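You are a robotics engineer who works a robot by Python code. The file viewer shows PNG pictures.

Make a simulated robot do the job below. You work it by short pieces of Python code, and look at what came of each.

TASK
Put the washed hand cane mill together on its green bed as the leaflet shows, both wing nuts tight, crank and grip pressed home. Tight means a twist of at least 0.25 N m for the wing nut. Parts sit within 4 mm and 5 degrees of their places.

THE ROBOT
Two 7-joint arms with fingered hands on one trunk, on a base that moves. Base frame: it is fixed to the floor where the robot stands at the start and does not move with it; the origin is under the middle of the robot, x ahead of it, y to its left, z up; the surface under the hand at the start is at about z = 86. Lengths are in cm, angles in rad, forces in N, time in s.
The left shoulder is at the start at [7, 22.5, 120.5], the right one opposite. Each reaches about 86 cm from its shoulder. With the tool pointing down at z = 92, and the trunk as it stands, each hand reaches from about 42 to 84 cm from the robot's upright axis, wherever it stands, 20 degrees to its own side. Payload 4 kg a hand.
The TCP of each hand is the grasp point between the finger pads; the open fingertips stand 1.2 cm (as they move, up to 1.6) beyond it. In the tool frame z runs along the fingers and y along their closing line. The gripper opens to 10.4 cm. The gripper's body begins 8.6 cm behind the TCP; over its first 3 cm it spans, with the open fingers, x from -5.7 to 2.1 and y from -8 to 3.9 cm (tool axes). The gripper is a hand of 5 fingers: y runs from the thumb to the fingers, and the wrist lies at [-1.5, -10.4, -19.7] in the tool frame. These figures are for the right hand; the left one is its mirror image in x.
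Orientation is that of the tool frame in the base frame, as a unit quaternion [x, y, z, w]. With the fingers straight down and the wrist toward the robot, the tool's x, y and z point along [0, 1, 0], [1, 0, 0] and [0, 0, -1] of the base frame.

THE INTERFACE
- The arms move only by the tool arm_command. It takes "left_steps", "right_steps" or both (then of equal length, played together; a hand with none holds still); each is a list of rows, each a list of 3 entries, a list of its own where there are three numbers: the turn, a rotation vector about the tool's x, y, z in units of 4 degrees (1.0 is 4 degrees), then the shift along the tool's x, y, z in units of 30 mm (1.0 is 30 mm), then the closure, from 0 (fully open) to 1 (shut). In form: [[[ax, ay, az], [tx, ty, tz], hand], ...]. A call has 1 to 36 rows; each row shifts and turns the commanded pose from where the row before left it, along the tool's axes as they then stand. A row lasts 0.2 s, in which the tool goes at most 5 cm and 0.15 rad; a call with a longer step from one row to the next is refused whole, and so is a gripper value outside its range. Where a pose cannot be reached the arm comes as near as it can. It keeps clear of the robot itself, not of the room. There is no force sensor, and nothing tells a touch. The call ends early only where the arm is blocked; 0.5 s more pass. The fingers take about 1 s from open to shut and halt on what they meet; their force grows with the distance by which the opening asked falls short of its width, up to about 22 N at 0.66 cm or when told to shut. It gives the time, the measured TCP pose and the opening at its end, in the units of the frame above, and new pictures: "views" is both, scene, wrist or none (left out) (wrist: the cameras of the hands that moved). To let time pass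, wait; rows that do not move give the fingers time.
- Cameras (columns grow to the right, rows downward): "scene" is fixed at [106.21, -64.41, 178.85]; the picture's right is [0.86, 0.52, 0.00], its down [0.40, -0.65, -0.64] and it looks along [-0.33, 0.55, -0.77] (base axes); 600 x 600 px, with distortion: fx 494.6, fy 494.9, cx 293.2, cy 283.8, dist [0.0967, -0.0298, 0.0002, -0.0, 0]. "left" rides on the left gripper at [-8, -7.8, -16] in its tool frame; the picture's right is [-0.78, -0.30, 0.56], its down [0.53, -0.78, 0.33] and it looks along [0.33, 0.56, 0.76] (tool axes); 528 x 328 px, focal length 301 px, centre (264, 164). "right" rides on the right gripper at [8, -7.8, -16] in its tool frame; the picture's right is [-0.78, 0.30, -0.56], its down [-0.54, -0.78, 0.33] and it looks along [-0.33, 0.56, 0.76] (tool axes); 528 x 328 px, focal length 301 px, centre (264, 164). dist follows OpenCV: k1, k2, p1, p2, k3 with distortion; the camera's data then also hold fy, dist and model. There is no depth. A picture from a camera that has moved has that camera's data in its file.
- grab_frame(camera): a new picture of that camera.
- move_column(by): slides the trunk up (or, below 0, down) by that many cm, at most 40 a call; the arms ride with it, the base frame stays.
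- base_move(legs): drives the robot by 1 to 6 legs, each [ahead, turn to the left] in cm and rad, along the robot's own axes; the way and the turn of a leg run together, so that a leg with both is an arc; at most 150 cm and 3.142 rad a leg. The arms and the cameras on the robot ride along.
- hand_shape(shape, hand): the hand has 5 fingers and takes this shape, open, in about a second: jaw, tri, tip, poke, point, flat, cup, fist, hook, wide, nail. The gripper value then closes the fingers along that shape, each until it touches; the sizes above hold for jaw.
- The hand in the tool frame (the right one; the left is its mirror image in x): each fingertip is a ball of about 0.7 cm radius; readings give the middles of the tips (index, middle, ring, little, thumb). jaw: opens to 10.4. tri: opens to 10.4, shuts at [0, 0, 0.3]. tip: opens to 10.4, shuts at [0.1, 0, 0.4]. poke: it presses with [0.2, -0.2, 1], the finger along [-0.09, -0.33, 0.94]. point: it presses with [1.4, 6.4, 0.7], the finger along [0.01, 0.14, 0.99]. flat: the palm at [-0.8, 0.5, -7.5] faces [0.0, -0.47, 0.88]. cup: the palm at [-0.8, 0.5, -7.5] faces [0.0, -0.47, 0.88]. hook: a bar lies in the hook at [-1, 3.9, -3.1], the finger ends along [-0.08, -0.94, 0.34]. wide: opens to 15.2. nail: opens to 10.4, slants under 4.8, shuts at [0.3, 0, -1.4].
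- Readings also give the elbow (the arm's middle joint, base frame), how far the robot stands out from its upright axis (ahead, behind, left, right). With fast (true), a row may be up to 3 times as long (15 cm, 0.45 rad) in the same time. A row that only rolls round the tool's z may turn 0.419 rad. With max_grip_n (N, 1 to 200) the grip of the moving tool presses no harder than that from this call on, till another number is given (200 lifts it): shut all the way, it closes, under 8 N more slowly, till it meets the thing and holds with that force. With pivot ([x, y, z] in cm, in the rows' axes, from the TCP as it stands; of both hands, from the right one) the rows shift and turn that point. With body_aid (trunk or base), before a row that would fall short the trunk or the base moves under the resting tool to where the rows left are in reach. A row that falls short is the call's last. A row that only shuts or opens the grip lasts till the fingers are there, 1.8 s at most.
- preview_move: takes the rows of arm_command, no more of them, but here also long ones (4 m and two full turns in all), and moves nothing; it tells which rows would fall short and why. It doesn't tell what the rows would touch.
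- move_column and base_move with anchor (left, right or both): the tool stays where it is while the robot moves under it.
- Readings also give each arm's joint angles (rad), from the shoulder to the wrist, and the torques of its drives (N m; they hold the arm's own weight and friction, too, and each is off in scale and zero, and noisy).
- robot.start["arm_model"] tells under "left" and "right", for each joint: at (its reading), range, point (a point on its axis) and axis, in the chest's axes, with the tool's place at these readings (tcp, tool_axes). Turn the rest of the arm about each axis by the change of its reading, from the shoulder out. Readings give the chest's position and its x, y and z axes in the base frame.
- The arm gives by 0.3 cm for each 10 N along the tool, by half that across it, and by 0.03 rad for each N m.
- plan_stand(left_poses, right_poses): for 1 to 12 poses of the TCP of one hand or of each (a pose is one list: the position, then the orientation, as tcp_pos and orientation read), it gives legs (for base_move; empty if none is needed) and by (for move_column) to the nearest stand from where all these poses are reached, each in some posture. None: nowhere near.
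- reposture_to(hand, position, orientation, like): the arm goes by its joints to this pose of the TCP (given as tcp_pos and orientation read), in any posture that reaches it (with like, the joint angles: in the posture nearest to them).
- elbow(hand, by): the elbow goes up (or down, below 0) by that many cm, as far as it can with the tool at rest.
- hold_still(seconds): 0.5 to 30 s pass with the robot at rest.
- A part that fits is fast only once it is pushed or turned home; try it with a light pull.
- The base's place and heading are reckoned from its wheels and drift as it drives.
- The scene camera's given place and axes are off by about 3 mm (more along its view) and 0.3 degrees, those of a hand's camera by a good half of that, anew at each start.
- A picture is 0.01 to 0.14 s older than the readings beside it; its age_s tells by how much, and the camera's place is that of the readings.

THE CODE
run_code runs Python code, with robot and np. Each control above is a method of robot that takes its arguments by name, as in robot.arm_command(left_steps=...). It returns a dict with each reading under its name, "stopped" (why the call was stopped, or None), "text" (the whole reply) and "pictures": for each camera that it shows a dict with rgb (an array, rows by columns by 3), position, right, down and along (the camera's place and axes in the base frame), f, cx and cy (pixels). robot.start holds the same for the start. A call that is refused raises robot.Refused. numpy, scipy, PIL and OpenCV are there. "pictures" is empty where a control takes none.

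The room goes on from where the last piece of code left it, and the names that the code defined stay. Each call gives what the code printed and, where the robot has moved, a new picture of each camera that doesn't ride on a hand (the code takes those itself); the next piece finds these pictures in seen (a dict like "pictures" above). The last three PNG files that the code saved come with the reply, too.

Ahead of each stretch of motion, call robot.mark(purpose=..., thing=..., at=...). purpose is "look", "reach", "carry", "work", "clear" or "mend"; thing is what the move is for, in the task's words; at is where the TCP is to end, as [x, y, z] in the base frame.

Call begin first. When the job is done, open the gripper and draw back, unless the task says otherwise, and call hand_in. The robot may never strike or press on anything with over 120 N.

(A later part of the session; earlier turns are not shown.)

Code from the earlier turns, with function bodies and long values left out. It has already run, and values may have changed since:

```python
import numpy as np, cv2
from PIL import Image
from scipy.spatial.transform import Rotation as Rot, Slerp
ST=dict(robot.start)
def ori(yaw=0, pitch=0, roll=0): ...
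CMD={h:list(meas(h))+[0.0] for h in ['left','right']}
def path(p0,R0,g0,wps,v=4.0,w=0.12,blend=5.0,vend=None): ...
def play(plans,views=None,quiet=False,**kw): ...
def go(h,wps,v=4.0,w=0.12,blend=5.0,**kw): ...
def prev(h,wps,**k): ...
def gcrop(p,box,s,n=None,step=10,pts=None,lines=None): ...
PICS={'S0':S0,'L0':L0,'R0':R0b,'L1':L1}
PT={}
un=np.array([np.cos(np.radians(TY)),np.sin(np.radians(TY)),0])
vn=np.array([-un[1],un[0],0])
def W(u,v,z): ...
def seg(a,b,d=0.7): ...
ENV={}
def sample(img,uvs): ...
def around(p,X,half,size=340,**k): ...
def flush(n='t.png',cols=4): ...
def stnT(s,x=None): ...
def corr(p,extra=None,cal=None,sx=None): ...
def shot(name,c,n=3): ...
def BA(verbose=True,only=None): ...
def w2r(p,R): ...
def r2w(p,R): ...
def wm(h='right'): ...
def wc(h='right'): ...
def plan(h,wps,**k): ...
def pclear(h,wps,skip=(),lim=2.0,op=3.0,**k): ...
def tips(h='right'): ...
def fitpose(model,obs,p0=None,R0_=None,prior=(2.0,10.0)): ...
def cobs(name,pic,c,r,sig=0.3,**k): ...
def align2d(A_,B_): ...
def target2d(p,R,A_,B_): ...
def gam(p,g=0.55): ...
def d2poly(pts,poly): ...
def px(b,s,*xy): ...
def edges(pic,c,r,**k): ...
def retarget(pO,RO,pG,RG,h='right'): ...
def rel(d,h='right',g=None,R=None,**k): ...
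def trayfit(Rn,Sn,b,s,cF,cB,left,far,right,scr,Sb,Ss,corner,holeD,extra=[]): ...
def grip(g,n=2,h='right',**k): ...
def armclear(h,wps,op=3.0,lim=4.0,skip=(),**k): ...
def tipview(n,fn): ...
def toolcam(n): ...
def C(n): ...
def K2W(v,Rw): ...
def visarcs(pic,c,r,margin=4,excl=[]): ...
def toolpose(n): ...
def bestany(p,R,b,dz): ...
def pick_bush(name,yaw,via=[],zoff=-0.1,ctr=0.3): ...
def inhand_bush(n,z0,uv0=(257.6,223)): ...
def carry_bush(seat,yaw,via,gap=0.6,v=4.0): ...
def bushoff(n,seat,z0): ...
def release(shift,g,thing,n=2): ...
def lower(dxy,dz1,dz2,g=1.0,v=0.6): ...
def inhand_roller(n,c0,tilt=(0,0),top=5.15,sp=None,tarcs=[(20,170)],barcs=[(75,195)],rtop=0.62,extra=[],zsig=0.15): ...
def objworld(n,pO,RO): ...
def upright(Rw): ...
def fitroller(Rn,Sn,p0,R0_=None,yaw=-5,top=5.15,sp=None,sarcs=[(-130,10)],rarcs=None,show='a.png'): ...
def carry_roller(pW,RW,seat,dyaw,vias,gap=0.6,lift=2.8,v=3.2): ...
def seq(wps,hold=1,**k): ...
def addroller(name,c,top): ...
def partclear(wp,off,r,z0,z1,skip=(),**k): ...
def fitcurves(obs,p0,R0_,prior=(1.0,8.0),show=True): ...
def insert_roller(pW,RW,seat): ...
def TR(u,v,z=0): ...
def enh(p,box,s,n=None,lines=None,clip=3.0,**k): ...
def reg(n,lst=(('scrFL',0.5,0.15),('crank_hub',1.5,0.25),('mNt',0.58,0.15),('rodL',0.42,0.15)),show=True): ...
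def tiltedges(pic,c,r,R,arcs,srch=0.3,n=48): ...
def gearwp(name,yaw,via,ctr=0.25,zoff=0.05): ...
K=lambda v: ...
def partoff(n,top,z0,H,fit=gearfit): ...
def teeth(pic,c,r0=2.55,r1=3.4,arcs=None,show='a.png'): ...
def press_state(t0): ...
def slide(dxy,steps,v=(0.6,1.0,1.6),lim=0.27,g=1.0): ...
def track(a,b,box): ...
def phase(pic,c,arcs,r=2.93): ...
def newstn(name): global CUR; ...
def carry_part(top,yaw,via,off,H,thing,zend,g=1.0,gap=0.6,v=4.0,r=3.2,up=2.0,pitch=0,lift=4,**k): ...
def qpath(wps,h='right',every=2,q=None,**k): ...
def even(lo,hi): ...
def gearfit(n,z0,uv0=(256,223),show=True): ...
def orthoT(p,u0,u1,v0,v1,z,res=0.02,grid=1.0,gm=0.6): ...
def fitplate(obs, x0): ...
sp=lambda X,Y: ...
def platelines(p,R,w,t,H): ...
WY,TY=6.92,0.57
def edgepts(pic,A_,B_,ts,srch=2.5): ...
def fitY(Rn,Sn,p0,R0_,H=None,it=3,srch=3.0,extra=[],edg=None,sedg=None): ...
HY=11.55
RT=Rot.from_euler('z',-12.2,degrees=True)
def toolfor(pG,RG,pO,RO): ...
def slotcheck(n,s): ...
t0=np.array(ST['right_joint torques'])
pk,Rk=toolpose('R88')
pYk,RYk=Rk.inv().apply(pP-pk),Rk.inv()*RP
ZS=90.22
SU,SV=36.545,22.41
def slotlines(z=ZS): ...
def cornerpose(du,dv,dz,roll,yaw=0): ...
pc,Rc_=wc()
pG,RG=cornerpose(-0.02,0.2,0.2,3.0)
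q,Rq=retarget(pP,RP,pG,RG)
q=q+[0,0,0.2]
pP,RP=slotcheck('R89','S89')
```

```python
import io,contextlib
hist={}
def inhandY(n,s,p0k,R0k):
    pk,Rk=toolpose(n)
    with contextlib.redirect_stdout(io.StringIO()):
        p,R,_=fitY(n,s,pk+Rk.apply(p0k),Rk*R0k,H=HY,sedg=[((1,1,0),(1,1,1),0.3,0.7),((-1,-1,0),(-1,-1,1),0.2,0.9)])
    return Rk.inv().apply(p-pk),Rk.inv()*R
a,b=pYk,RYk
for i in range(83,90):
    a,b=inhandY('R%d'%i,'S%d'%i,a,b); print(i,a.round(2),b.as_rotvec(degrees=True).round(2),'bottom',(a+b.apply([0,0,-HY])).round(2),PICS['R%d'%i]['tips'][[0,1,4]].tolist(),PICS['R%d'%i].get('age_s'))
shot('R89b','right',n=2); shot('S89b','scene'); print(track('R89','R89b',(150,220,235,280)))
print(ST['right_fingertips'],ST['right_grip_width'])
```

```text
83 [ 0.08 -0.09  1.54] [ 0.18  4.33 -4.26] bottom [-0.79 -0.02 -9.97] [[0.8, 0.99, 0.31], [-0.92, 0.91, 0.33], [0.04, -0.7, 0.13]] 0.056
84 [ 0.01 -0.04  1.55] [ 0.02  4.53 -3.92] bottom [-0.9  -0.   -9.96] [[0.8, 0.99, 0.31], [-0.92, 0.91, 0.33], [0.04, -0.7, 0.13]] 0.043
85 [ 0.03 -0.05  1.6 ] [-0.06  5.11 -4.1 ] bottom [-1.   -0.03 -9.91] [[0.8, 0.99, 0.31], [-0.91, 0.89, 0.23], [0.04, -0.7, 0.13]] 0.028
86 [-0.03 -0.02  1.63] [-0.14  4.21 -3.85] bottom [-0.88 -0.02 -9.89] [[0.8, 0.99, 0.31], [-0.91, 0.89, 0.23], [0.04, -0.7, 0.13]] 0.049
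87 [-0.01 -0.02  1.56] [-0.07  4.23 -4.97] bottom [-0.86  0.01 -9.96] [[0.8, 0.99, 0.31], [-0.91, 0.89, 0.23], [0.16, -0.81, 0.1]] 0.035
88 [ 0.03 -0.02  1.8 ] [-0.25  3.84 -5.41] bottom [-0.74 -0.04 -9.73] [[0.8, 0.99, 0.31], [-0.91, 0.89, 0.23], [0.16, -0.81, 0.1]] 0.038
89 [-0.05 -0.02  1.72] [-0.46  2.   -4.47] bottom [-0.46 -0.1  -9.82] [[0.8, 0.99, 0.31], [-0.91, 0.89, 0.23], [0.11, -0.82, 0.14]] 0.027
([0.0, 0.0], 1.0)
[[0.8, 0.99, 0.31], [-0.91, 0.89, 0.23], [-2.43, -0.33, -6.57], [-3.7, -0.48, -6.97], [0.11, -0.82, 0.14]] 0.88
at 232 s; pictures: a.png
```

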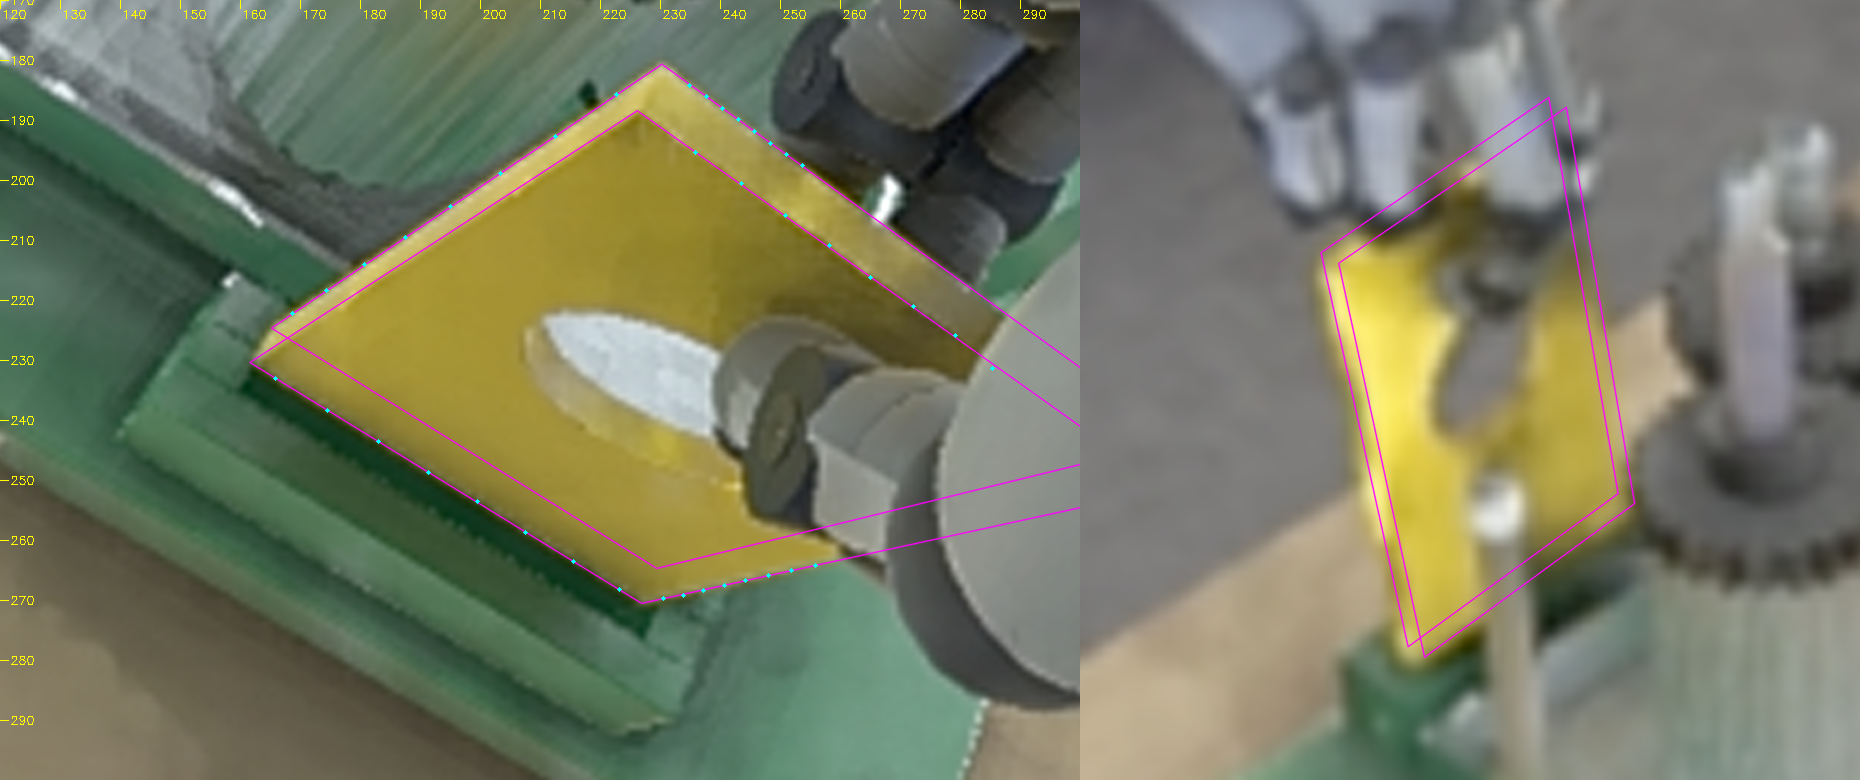

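```python
pYk,RYk=a,b
pc,Rc_=wc(); t0=np.array(ST['right_joint torques'])
go('right',[(pc-0.34*un+[0,0,0.02],Rc_,1.0)],v=0.3); print(press_state(t0))
pP,RP=slotcheck('R90','S90')
```

```text
t=233.1 right tcp [ 40.26  14.06 100.23] err [ 0.01 -0.15 -0.1 ] rot err [-0.  -0.3  0.4] w 0.88
(array([-0.27,  0.02, -0.18,  0.16, -0.02, -0.16,  0.  ]), -0.1)
scrNL R90 [43.45 28.4  88.05] r 0.50 rms 0.009
scrNR R90 [38.38  4.97 88.05] r 0.50 rms 0.008
mDt R90 [ 49.99  12.19 107.09] r 0.40 rms 0.018
mNt R90 [ 47.27  17.66 103.53] r 0.58 rms 0.007
mFt R90 [ 54.47  16.11 103.49] r 0.60 rms 0.011
  big L0 gear3_old [-1.9 -0.2]
  big R45 mFt [-0.7 -1. ]
  big R55 mDt [ 0.8 -0.7]
cost 98.0 n 433 {'scene': [-0.01, 0.05, 0.83, 0.17, -0.12, 0.15], 'left': [0.03, -0.02, -0.08, 0.14, -0.14, 0.02], 'right': [-0.05, -0.25, -0.13, -0.02, -0.15, -0.23]} {'B': [-0.19, -0.14, -0.05], 'M': [-0.21, -0.08, -0.0], 'B2': [-0.21, 0.03, -0.14], 'C': [-0.1, -0.11, -0.13], 'M2': [-0.17, -0.09, -0.15]}
[ 40.13  13.91 100.34] [ 40.11  13.9  100.23] [ 40.1   14.05 100.33]
top [ 39.96  13.82 102.04] rot vs table [ 2.46 -1.61  1.01] H 11.55 sd [0.09 0.06 0.16 0.24 0.25 0.39 0.01] rms [0.4, 0.1, 0.1, 0.2, 0.1, 0.1, 0.4]
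bottom corners uv [36.39 25.91 90.65] [36.52 18.99 90.36]
at 233 s; pictures: scene, a.png, b.png
```

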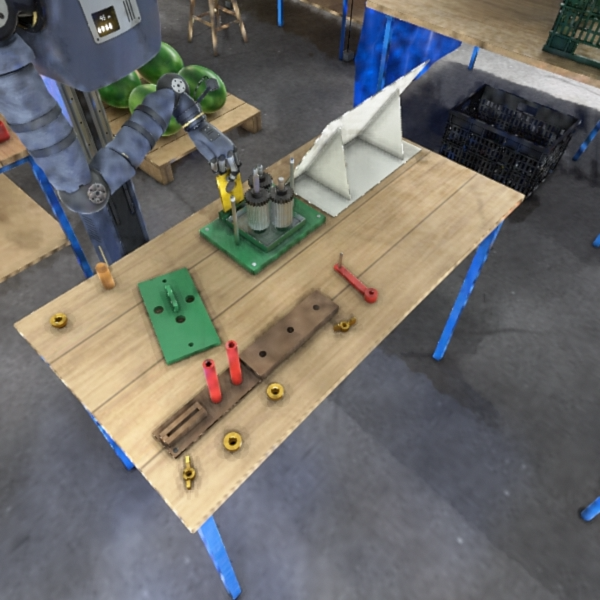

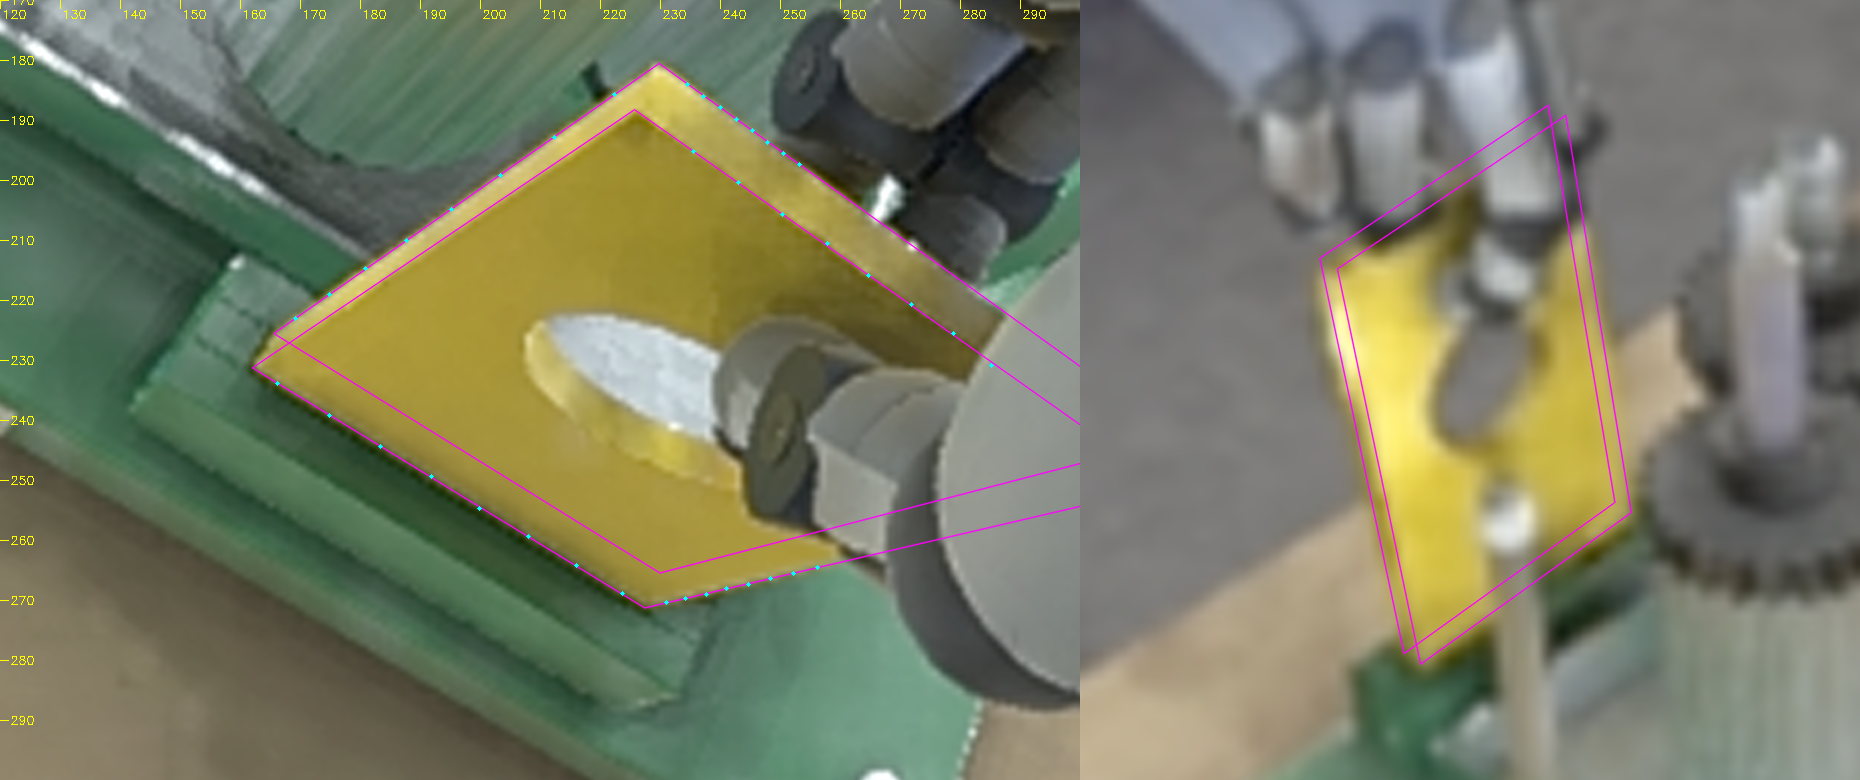

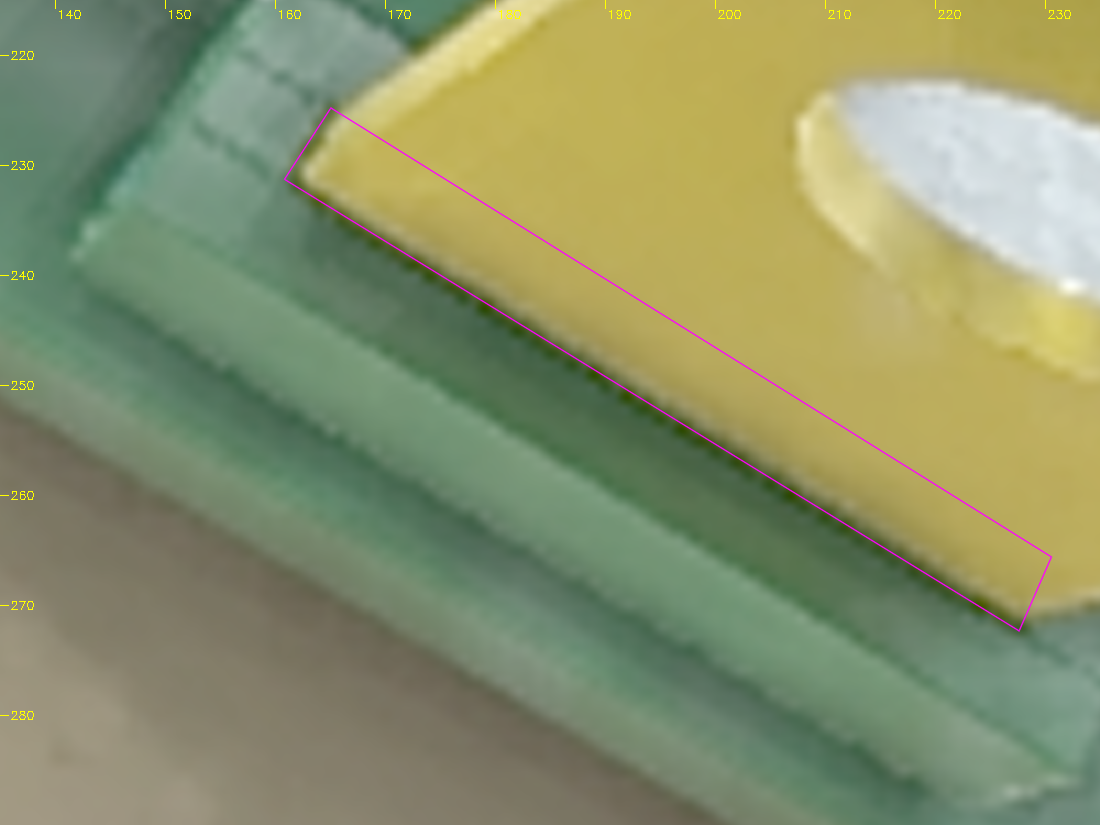

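```python
pk,Rk=toolpose('R90'); pYk,RYk=Rk.inv().apply(pP-pk),Rk.inv()*RP
cr=pP+RP.apply([0,-WY/2,-HY]); Qz=Rot.from_euler('z',-0.9,degrees=True)
pc,Rc_=wc(); t0=np.array(ST['right_joint torques'])
q=cr+Qz.apply(pc-cr)+0.02*un+0.03*vn+[0,0,-0.33]
go('right',[(q,Qz*Rc_,1.0)],v=0.2); print(press_state(t0))
pP,RP=slotcheck('R91','S91')
```

```text
t=233.9 right tcp [40.46 14.17 99.94] err [ 0.13 -0.05 -0.06] rot err [ 0.1 -0.3  0.6] w 0.88
(array([-0.14,  0.49,  0.19, -0.43,  0.24, -0.14, -0.07]), -0.06)
scrNL R91 [43.26 28.34 88.07] r 0.50 rms 0.010
scrNR R91 [38.19  4.94 88.07] r 0.50 rms 0.009
mDt R91 [ 49.76  12.2  107.11] r 0.39 rms 0.011
mNt R91 [ 47.07  17.63 103.54] r 0.58 rms 0.008
mFt R91 [ 54.22  16.09 103.51] r 0.58 rms 0.020
  big L0 gear3_old [-1.9 -0.2]
  big R45 mFt [-0.7 -1. ]
  big R55 mDt [ 0.8 -0.7]
cost 99.4 n 443 {'scene': [-0.01, 0.05, 0.82, 0.17, -0.12, 0.15], 'left': [0.03, -0.03, -0.08, 0.14, -0.13, 0.02], 'right': [-0.04, -0.25, -0.13, -0.03, -0.15, -0.23]} {'B': [-0.19, -0.14, -0.05], 'M': [-0.21, -0.07, -0.0], 'B2': [-0.21, 0.03, -0.14], 'C': [-0.1, -0.11, -0.13], 'M2': [-0.17, -0.09, -0.15]}
[ 40.24  14.02 100.13] [40.31 14.01 99.94] [ 40.18  14.06 100.  ]
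top [ 40.11  13.97 101.82] rot vs table [ 0.98 -1.75 -0.08] H 11.55 sd [0.09 0.05 0.15 0.24 0.24 0.4  0.01] rms [0.5, 0.1, 0.1, 0.2, 0.2, 0.4, 0.4]
bottom corners uv [36.61 25.78 90.34] [36.6  18.86 90.22]
at 234 s; pictures: scene, a.png, b.png
```

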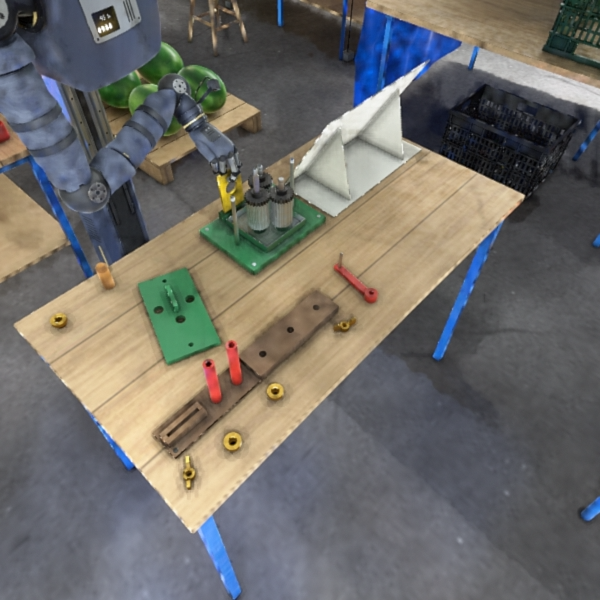

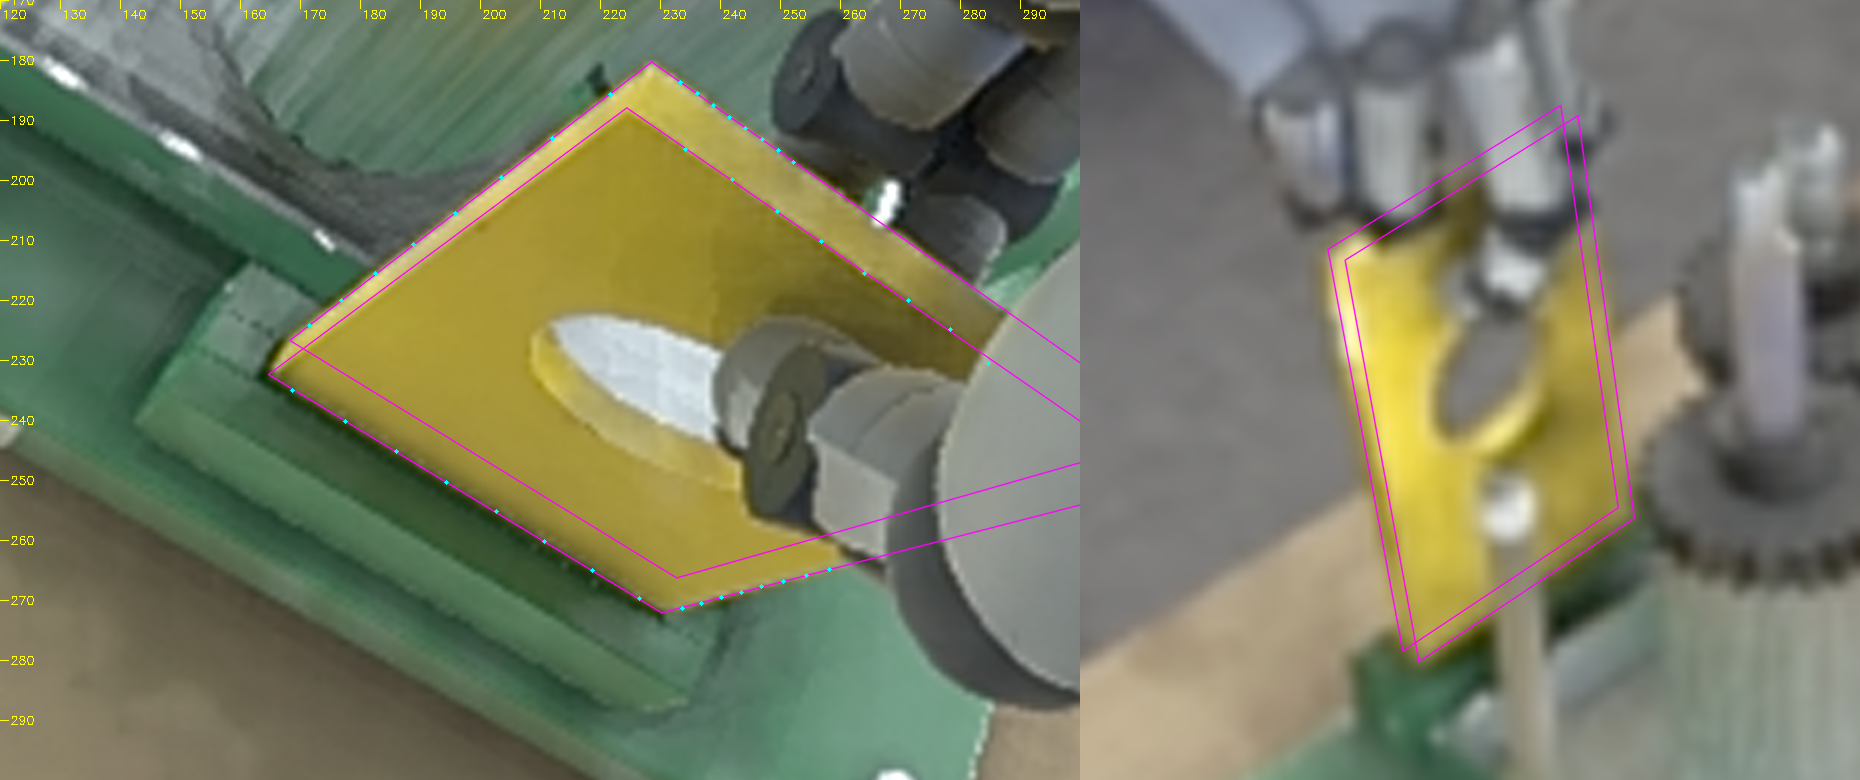

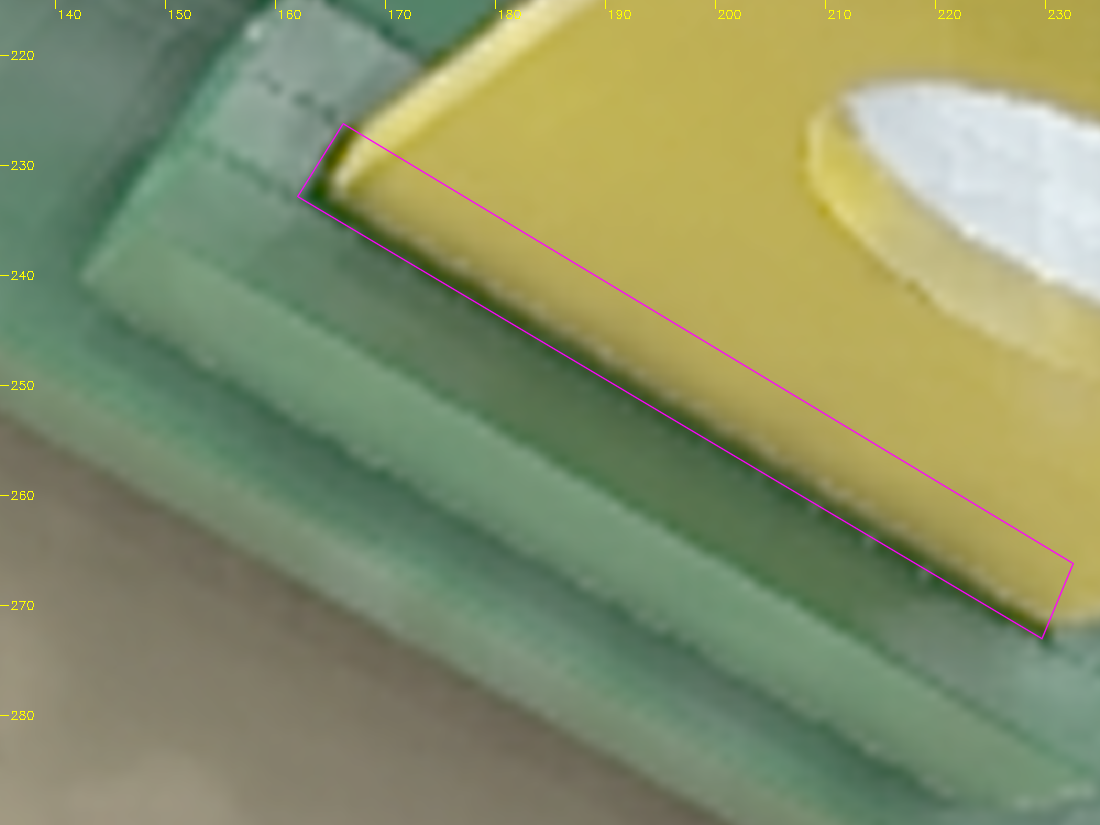

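```python
pk,Rk=toolpose('R91'); pYk,RYk=Rk.inv().apply(pP-pk),Rk.inv()*RP
pc,Rc_=wc()
Rp=Rot.from_rotvec(np.radians(4.5)*vn)*Rot.from_rotvec(np.radians(-1.5)*un)*Rc_; print(Rc_.apply([0,0,1]),Rp.apply([0,0,1]))
wps=[(pc+0.0*un+0.1*vn,Rp,1.0),(pc+0.35*vn+[0,0,-0.05],Rp,1.0),(pc-0.05*vn+[0,0,-0.1],Rp,1.0),(pc+0.2*vn+[0,0,-0.15],Rp,1.0)]
ps=[(CMD['right'][0],CMD['right'][1],1.0)]
for w_ in wps:
    c=w2r(w_[0],w_[1]); ps+=path(*ps[-1],[(c[0],c[1],1.0)],v=0.2,w=0.04); ps.append(ps[-1])
print(len(ps)); play({'right':ps[1:]}); print(press_state(t0))
pP,RP=slotcheck('R92','S92')
```

```text
[ 0.07402285  0.04357276 -0.99630419] [-0.00817747  0.03464187 -0.99936633]
14
t=236.5 right tcp [40.45 14.26 99.81] err [ 0.08 -0.16 -0.04] rot err [0.  0.  0.2] w 0.88
(array([ 1.47, -0.51,  0.38, -0.61,  0.27,  0.08, -0.09]), -0.04)
scrNL R92 [43.39 28.3  88.07] r 0.49 rms 0.005
scrNR R92 [38.29  4.85 88.07] r 0.50 rms 0.007
mDt R92 [ 49.96  12.02 107.11] r 0.40 rms 0.018
mNt R92 [ 47.21  17.5  103.55] r 0.58 rms 0.009
mFt R92 [ 54.44  15.96 103.51] r 0.58 rms 0.011
  big L0 gear3_old [-1.9 -0.2]
  big R45 mFt [-0.7 -1. ]
  big R55 mDt [ 0.8 -0.7]
cost 100.6 n 453 {'scene': [-0.02, 0.05, 0.82, 0.17, -0.13, 0.15], 'left': [0.03, -0.02, -0.08, 0.14, -0.13, 0.02], 'right': [-0.04, -0.25, -0.12, -0.02, -0.15, -0.23]} {'B': [-0.19, -0.14, -0.05], 'M': [-0.21, -0.07, -0.0], 'B2': [-0.21, 0.03, -0.14], 'C': [-0.1, -0.11, -0.13], 'M2': [-0.17, -0.08, -0.16]}
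[40.28 14.14 99.89] [40.3  14.1  99.81] [40.22 14.26 99.85]
top [ 40.11  14.23 101.7 ] rot vs table [-0.54  2.28 -0.69] H 11.55 sd [0.08 0.06 0.17 0.28 0.25 0.4  0.01] rms [0.3, 0.2, 1.2, 0.3, 1.1, 0.6, 0.7]
bottom corners uv [35.78 25.74 90.12] [35.7  18.82 90.19]
at 237 s; pictures: scene, a.png, b.png
```

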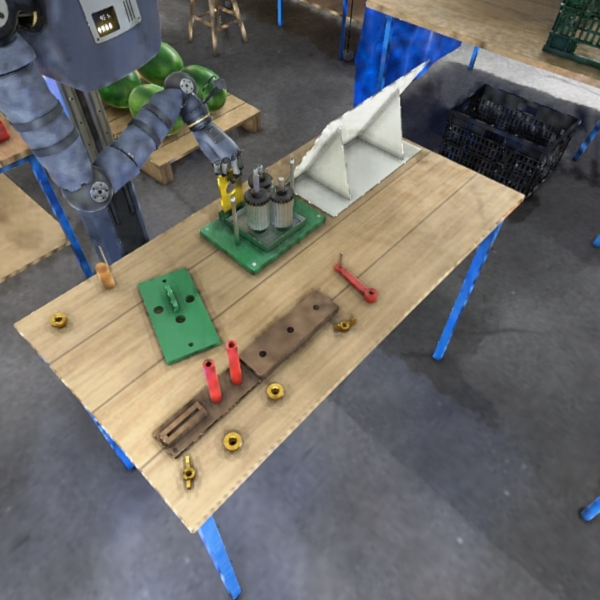

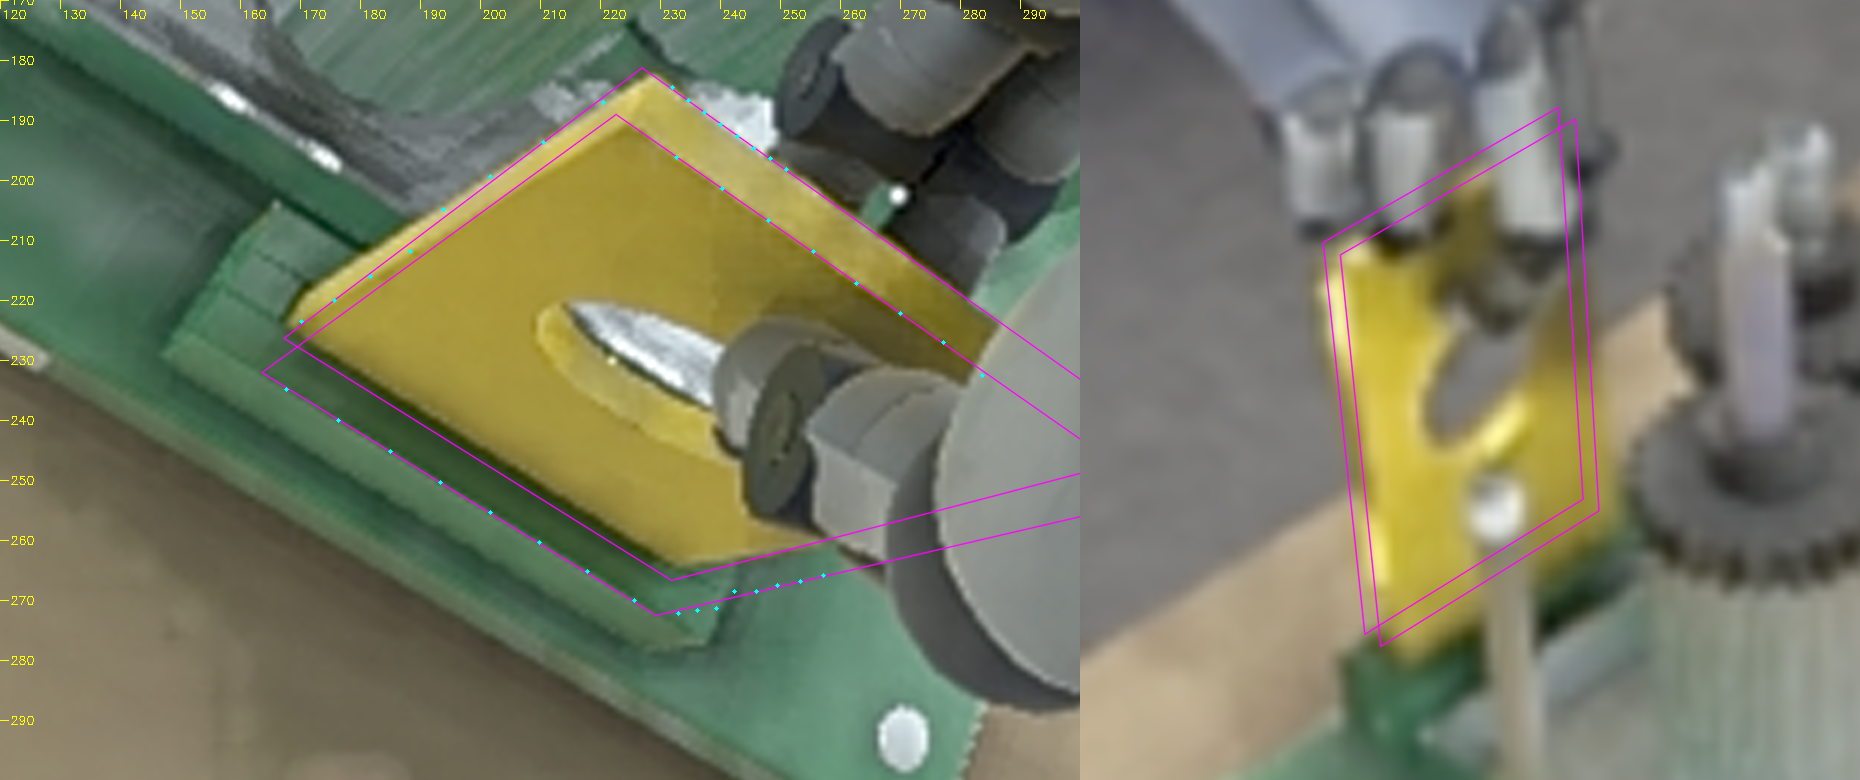

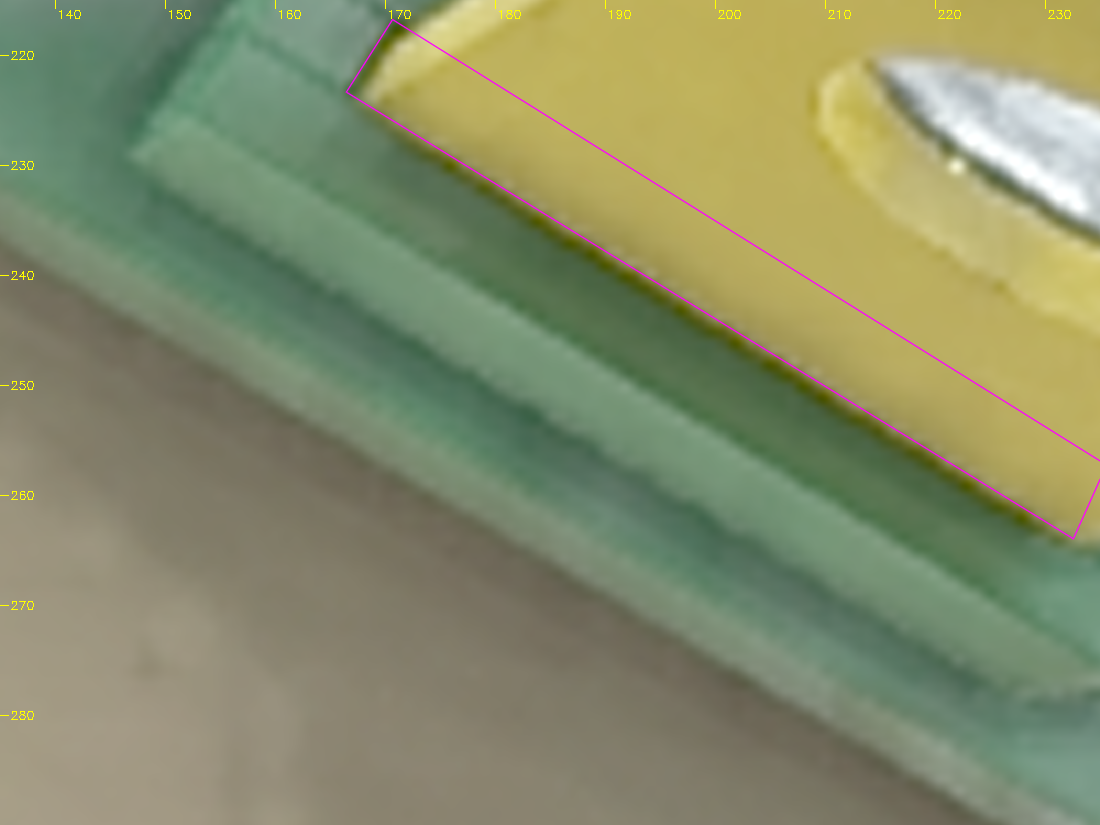

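```python
pP,RP,_=fitY('R92','S92',np.array([40.15,14.2,101.7]),RT*Rot.from_rotvec(np.radians([0,-1.6,0])),H=HY,sedg=[((1,1,0),(1,1,1),0.3,0.7),((-1,-1,0),(-1,-1,1),0.2,0.9)],extra=[((-1,1,0),(225.7,189.3))])
Image.fromarray(np.hstack([gcrop(gam(C('R92'),0.6),(155,208,190,238),16,lines=slotlines()),gcrop(gam(C('R92'),0.6),(215,245,250,275),16,lines=slotlines()),gcrop(gam(C('R92'),0.6),(215,245,250,275),16)])).save('b.png')
```

```text
top [ 40.14  14.08 101.57] rot vs table [ 0.33 -1.34 -0.49] H 11.55 sd [0.08 0.06 0.18 0.24 0.22 0.38 0.01] rms [0.4, 0.5, 0.2, 0.3, 0.3, 0.1, 0.4, 2.2]
bottom corners uv [36.56 25.77 90.05] [36.5  18.85 90.01]
at 237 s; pictures: a.png, b.png
```

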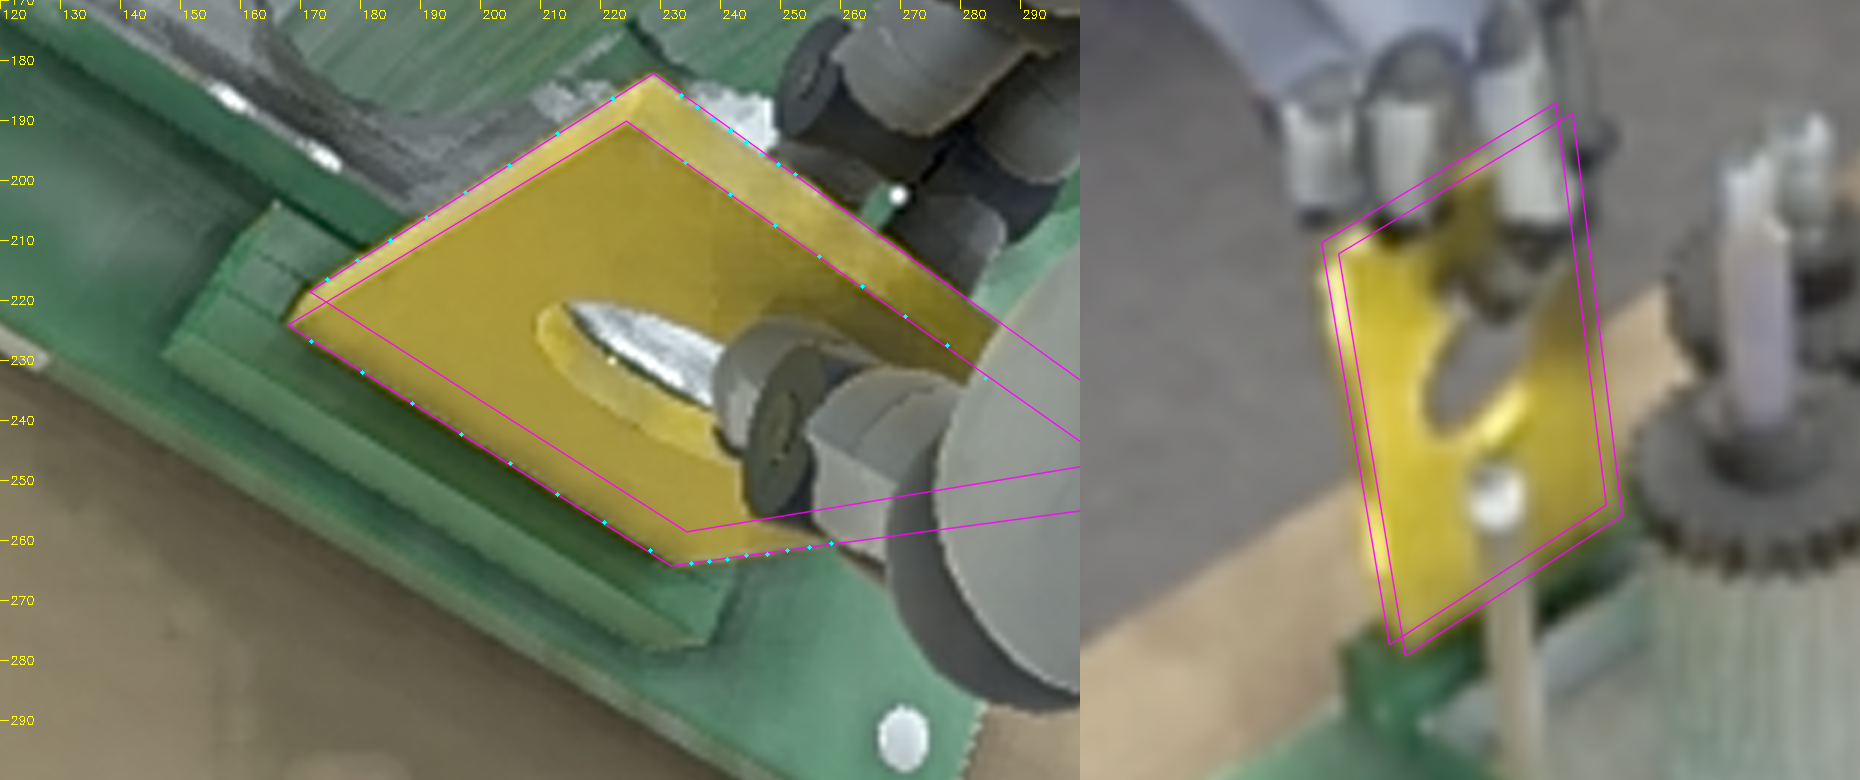

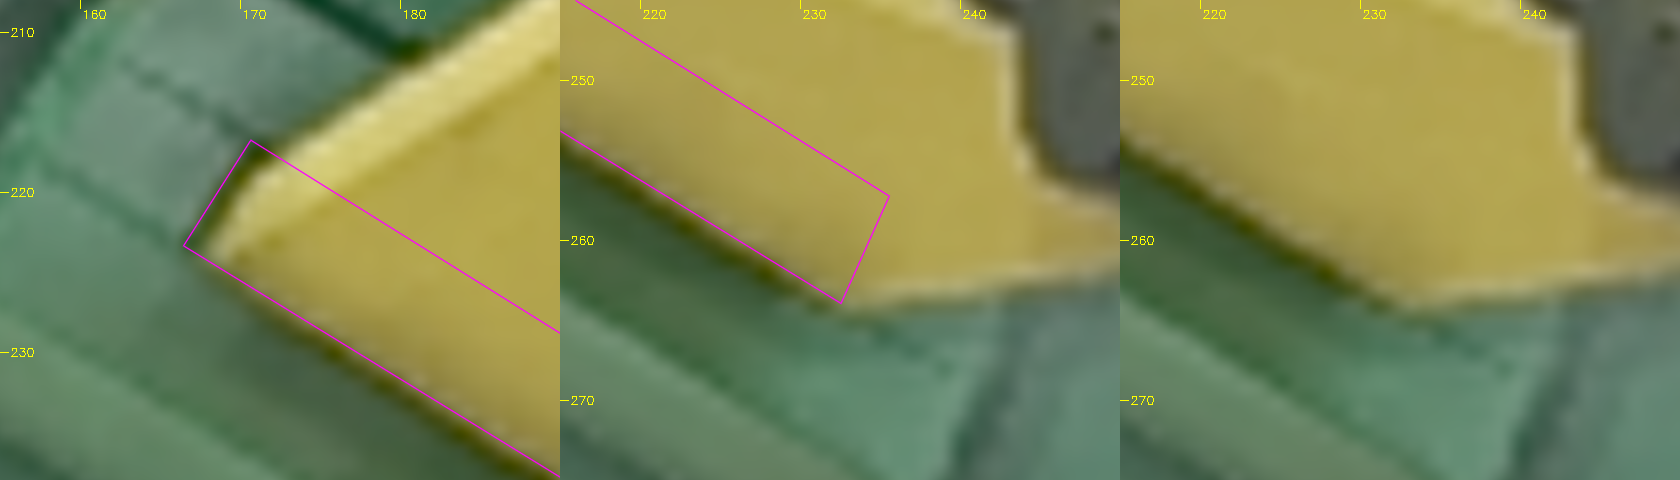

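```python
robot.mark(purpose='carry',thing='yellow plate',at=[40.5,14.15,97.8])
t0=np.array(ST['right_joint torques']); pc,Rc_=wc()
go('right',[(pc+0.22*un+0.05*vn+[0,0,-0.7],Rc_,1.0)],v=0.35); dt,ez=press_state(t0); print(dt,ez)
if dt[4]<0.3 and ez<0.2:
    rel([0,0,-1.5],v=0.5); print(press_state(t0))
shot('R93','right'); shot('S93','scene'); reg('R93',lst=(('scrNL',0.5,0.25),('scrNR',0.5,0.25),('mNt',0.58,0.25),('mFt',0.58,0.25)),show=False)
Ls=platelines(W(SU,SV,88.0+HY),RT,WY,TY,88.0+HY-ZS)
Image.fromarray(np.hstack([gcrop(gam(C('R93'),0.7),(120,150,300,280),6,lines=Ls),around(gam(C('S93'),0.7),W(SU,SV,94),9,size=780,lines=Ls)[:780,:780]])).save('a.png')
```

```text
t=237.5 right tcp [40.76 14.23 99.13] err [ 0.16 -0.19 -0.02] rot err [0.  0.  0.2] w 0.88
[-0.81  0.21 -0.35  0.29 -0.06 -0.03  0.03] -0.02
t=238.4 right tcp [40.74 14.29 97.9 ] err [ 0.14 -0.13  0.25] rot err [ 0.1 -0.1  0.3] w 0.92
(array([-1.65,  2.76, -0.32, -1.32,  0.56, -0.1 ,  0.03]), 0.25)
scrNL R93 [43.35 28.36 88.07] r 0.50 rms 0.004
scrNR R93 [38.25  4.93 88.07] r 0.50 rms 0.006
mNt R93 [ 47.16  17.59 103.54] r 0.58 rms 0.008
mFt R93 [ 54.36  16.04 103.51] r 0.58 rms 0.012
  big L0 gear3_old [-1.9 -0.2]
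  big R45 mFt [-0.7 -1. ]
  big R55 mDt [ 0.8 -0.7]
cost 100.9 n 461 {'scene': [-0.02, 0.05, 0.82, 0.17, -0.13, 0.15], 'left': [0.03, -0.03, -0.08, 0.14, -0.13, 0.02], 'right': [-0.04, -0.25, -0.13, -0.02, -0.15, -0.23]} {'B': [-0.19, -0.14, -0.05], 'M': [-0.21, -0.07, -0.0], 'B2': [-0.21, 0.03, -0.14], 'C': [-0.1, -0.11, -0.13], 'M2': [-0.17, -0.09, -0.15]}
at 238 s; pictures: scene, a.png
```

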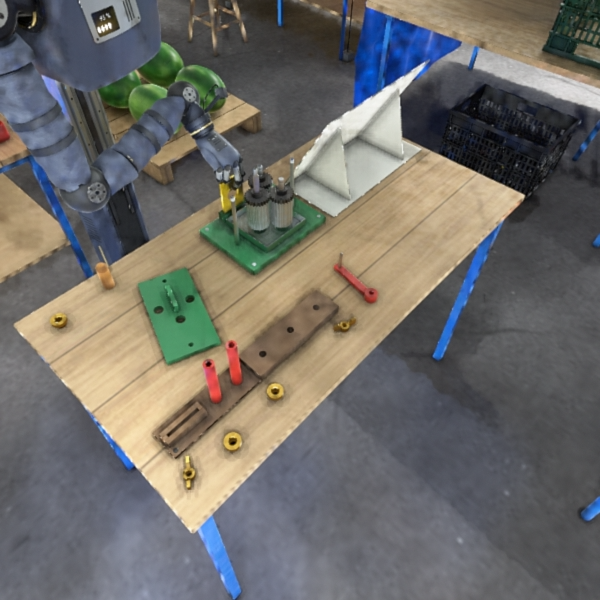

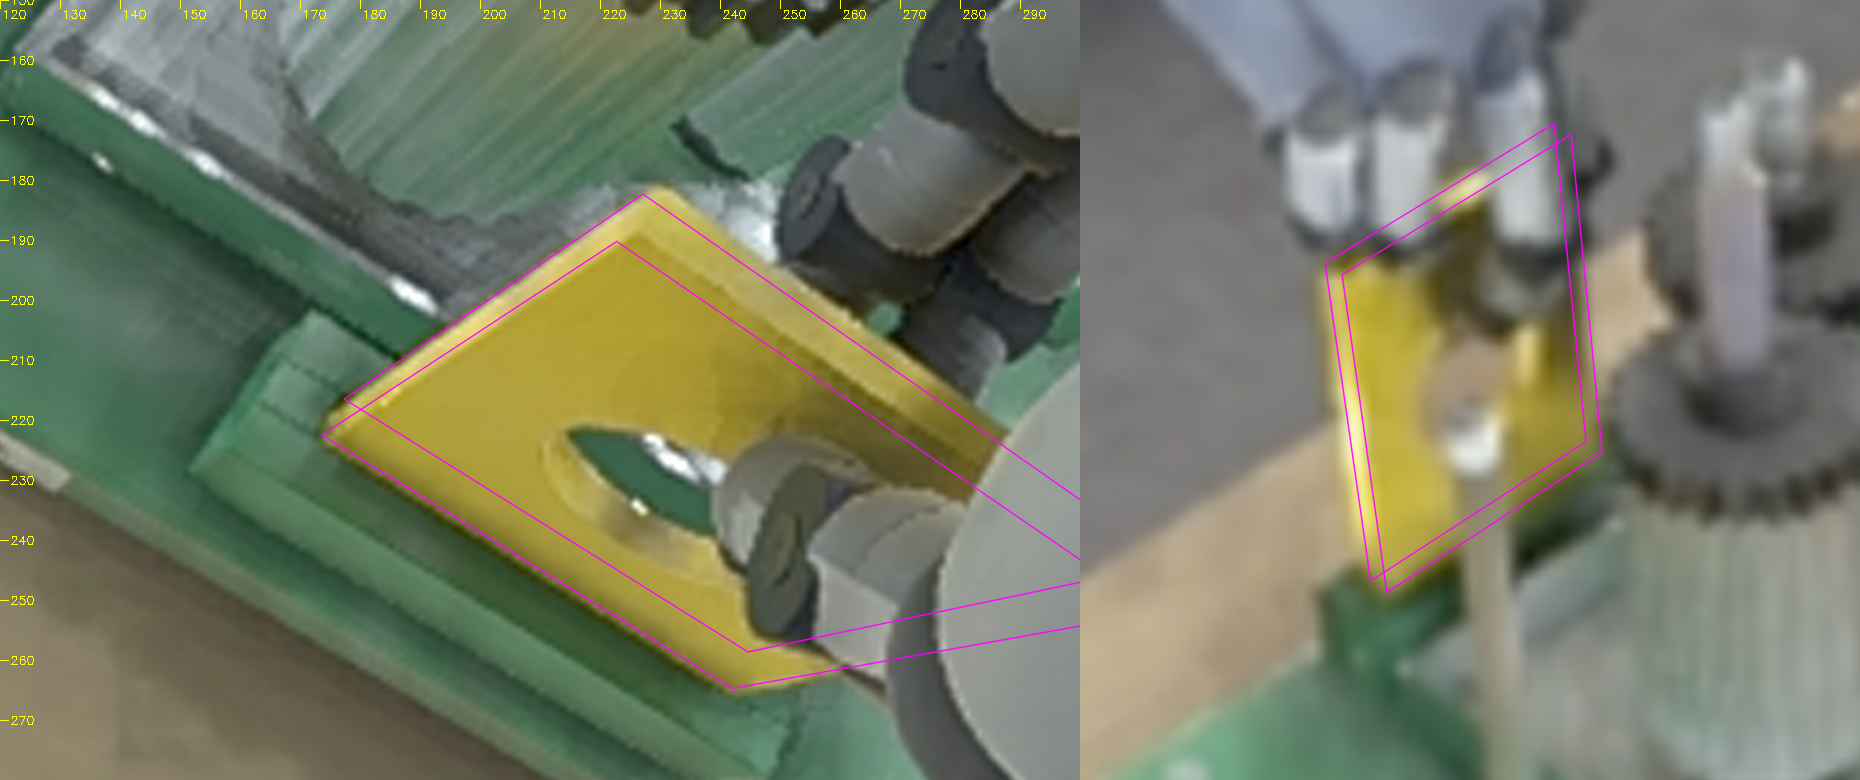

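```python
ENV['yel']=np.concatenate([seg(W(SU,SV+s_,z),W(SU,SV+s_,z+0.1)) for s_ in np.linspace(-3.46,3.46,8) for z in (94,97,99.6)]) if False else np.array([W(SU,SV+s_,z) for s_ in np.linspace(-3.46,3.46,10) for z in (92,95,97.5,99.7)])
release([0,0,0.1],0.8,'yellow plate',n=2); print(ST['right_fingertips'])
pc,Rc_=wc(); Rg=ori(-12,2); tS=PT['sp2t']+[0,0,-1.6]
wp=[(pc+[0,0,5],Rc_,0.78,2.5),(np.array([44,1,107]),ori(-10,2),0.7),(np.array([52,-14,106.5]),Rg,0.66),(tS+[0,0,5.5],Rg,0.66),(tS,Rg,0.68,1.5)]
armclear('right',wp,op=3.3,blend=3,skip=('sp2',)); ok=prev('right',wp,blend=3); qpath(wp,blend=3,every=3)
```

```text
t=240.1 right tcp [40.7  14.37 97.71] err [ 0.1  -0.05 -0.04] rot err [-0.2  0.   0.2] w 2.16
[[0.92, 1.71, 0.39], [-0.88, 1.71, 0.35], [-2.54, -0.65, -5.74], [-3.61, -0.95, -6.37], [-0.03, -1.74, 0.24]]
clearance {'mN': (0.9, 'fing', [40.0, 14.0, 99.0]), 'mD': (2.6, 'fing', [40.0, 14.0, 99.0]), 'yel': (1.7, 'thumb', [40.0, 14.0, 99.0]), 'rodR': (2.9, 'fing', [43.0, 6.0, 105.0]), 'sp1': (3.5, 'fing', [69.0, -32.0, 101.0])} | joint margin 0.00 end q [ 0.49  0.94 -0.89  1.58  0.43 -0.85  0.99] elbow [ 31. -44. 126.]
22 every row is in reach
[40. 14. 99.] [ 0.26  0.02 -1.48  1.85 -0.38 -1.83  1.52] [ 29. -17. 112.]
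[ 42.  10. 104.] [ 0.18  0.08 -1.33  2.07 -0.48 -1.85  1.3 ] [ 26. -19. 112.]
[ 45.  -1. 107.] [ 0.1   0.31 -1.08  2.34 -0.45 -1.88  1.11] [ 24. -26. 112.]
[ 51. -11. 107.] [ 0.09  0.6  -0.78  2.38 -0.13 -1.67  1.09] [ 24. -35. 116.]
[ 58. -20. 106.] [ 0.13  0.79 -0.56  2.19  0.17 -1.39  1.02] [ 25. -41. 121.]
[ 66. -29. 104.] [ 0.26  0.86 -0.5   1.86  0.38 -1.15  0.84] [ 27. -42. 123.]
[ 69. -32. 102.] [ 0.31  0.83 -0.51  1.67  0.43 -1.02  0.74] [ 29. -42. 123.]
[ 69. -32.  98.] [ 0.29  0.79 -0.53  1.58  0.39 -0.94  0.74] [ 29. -41. 122.]
at 240 s; pictures: scene
```

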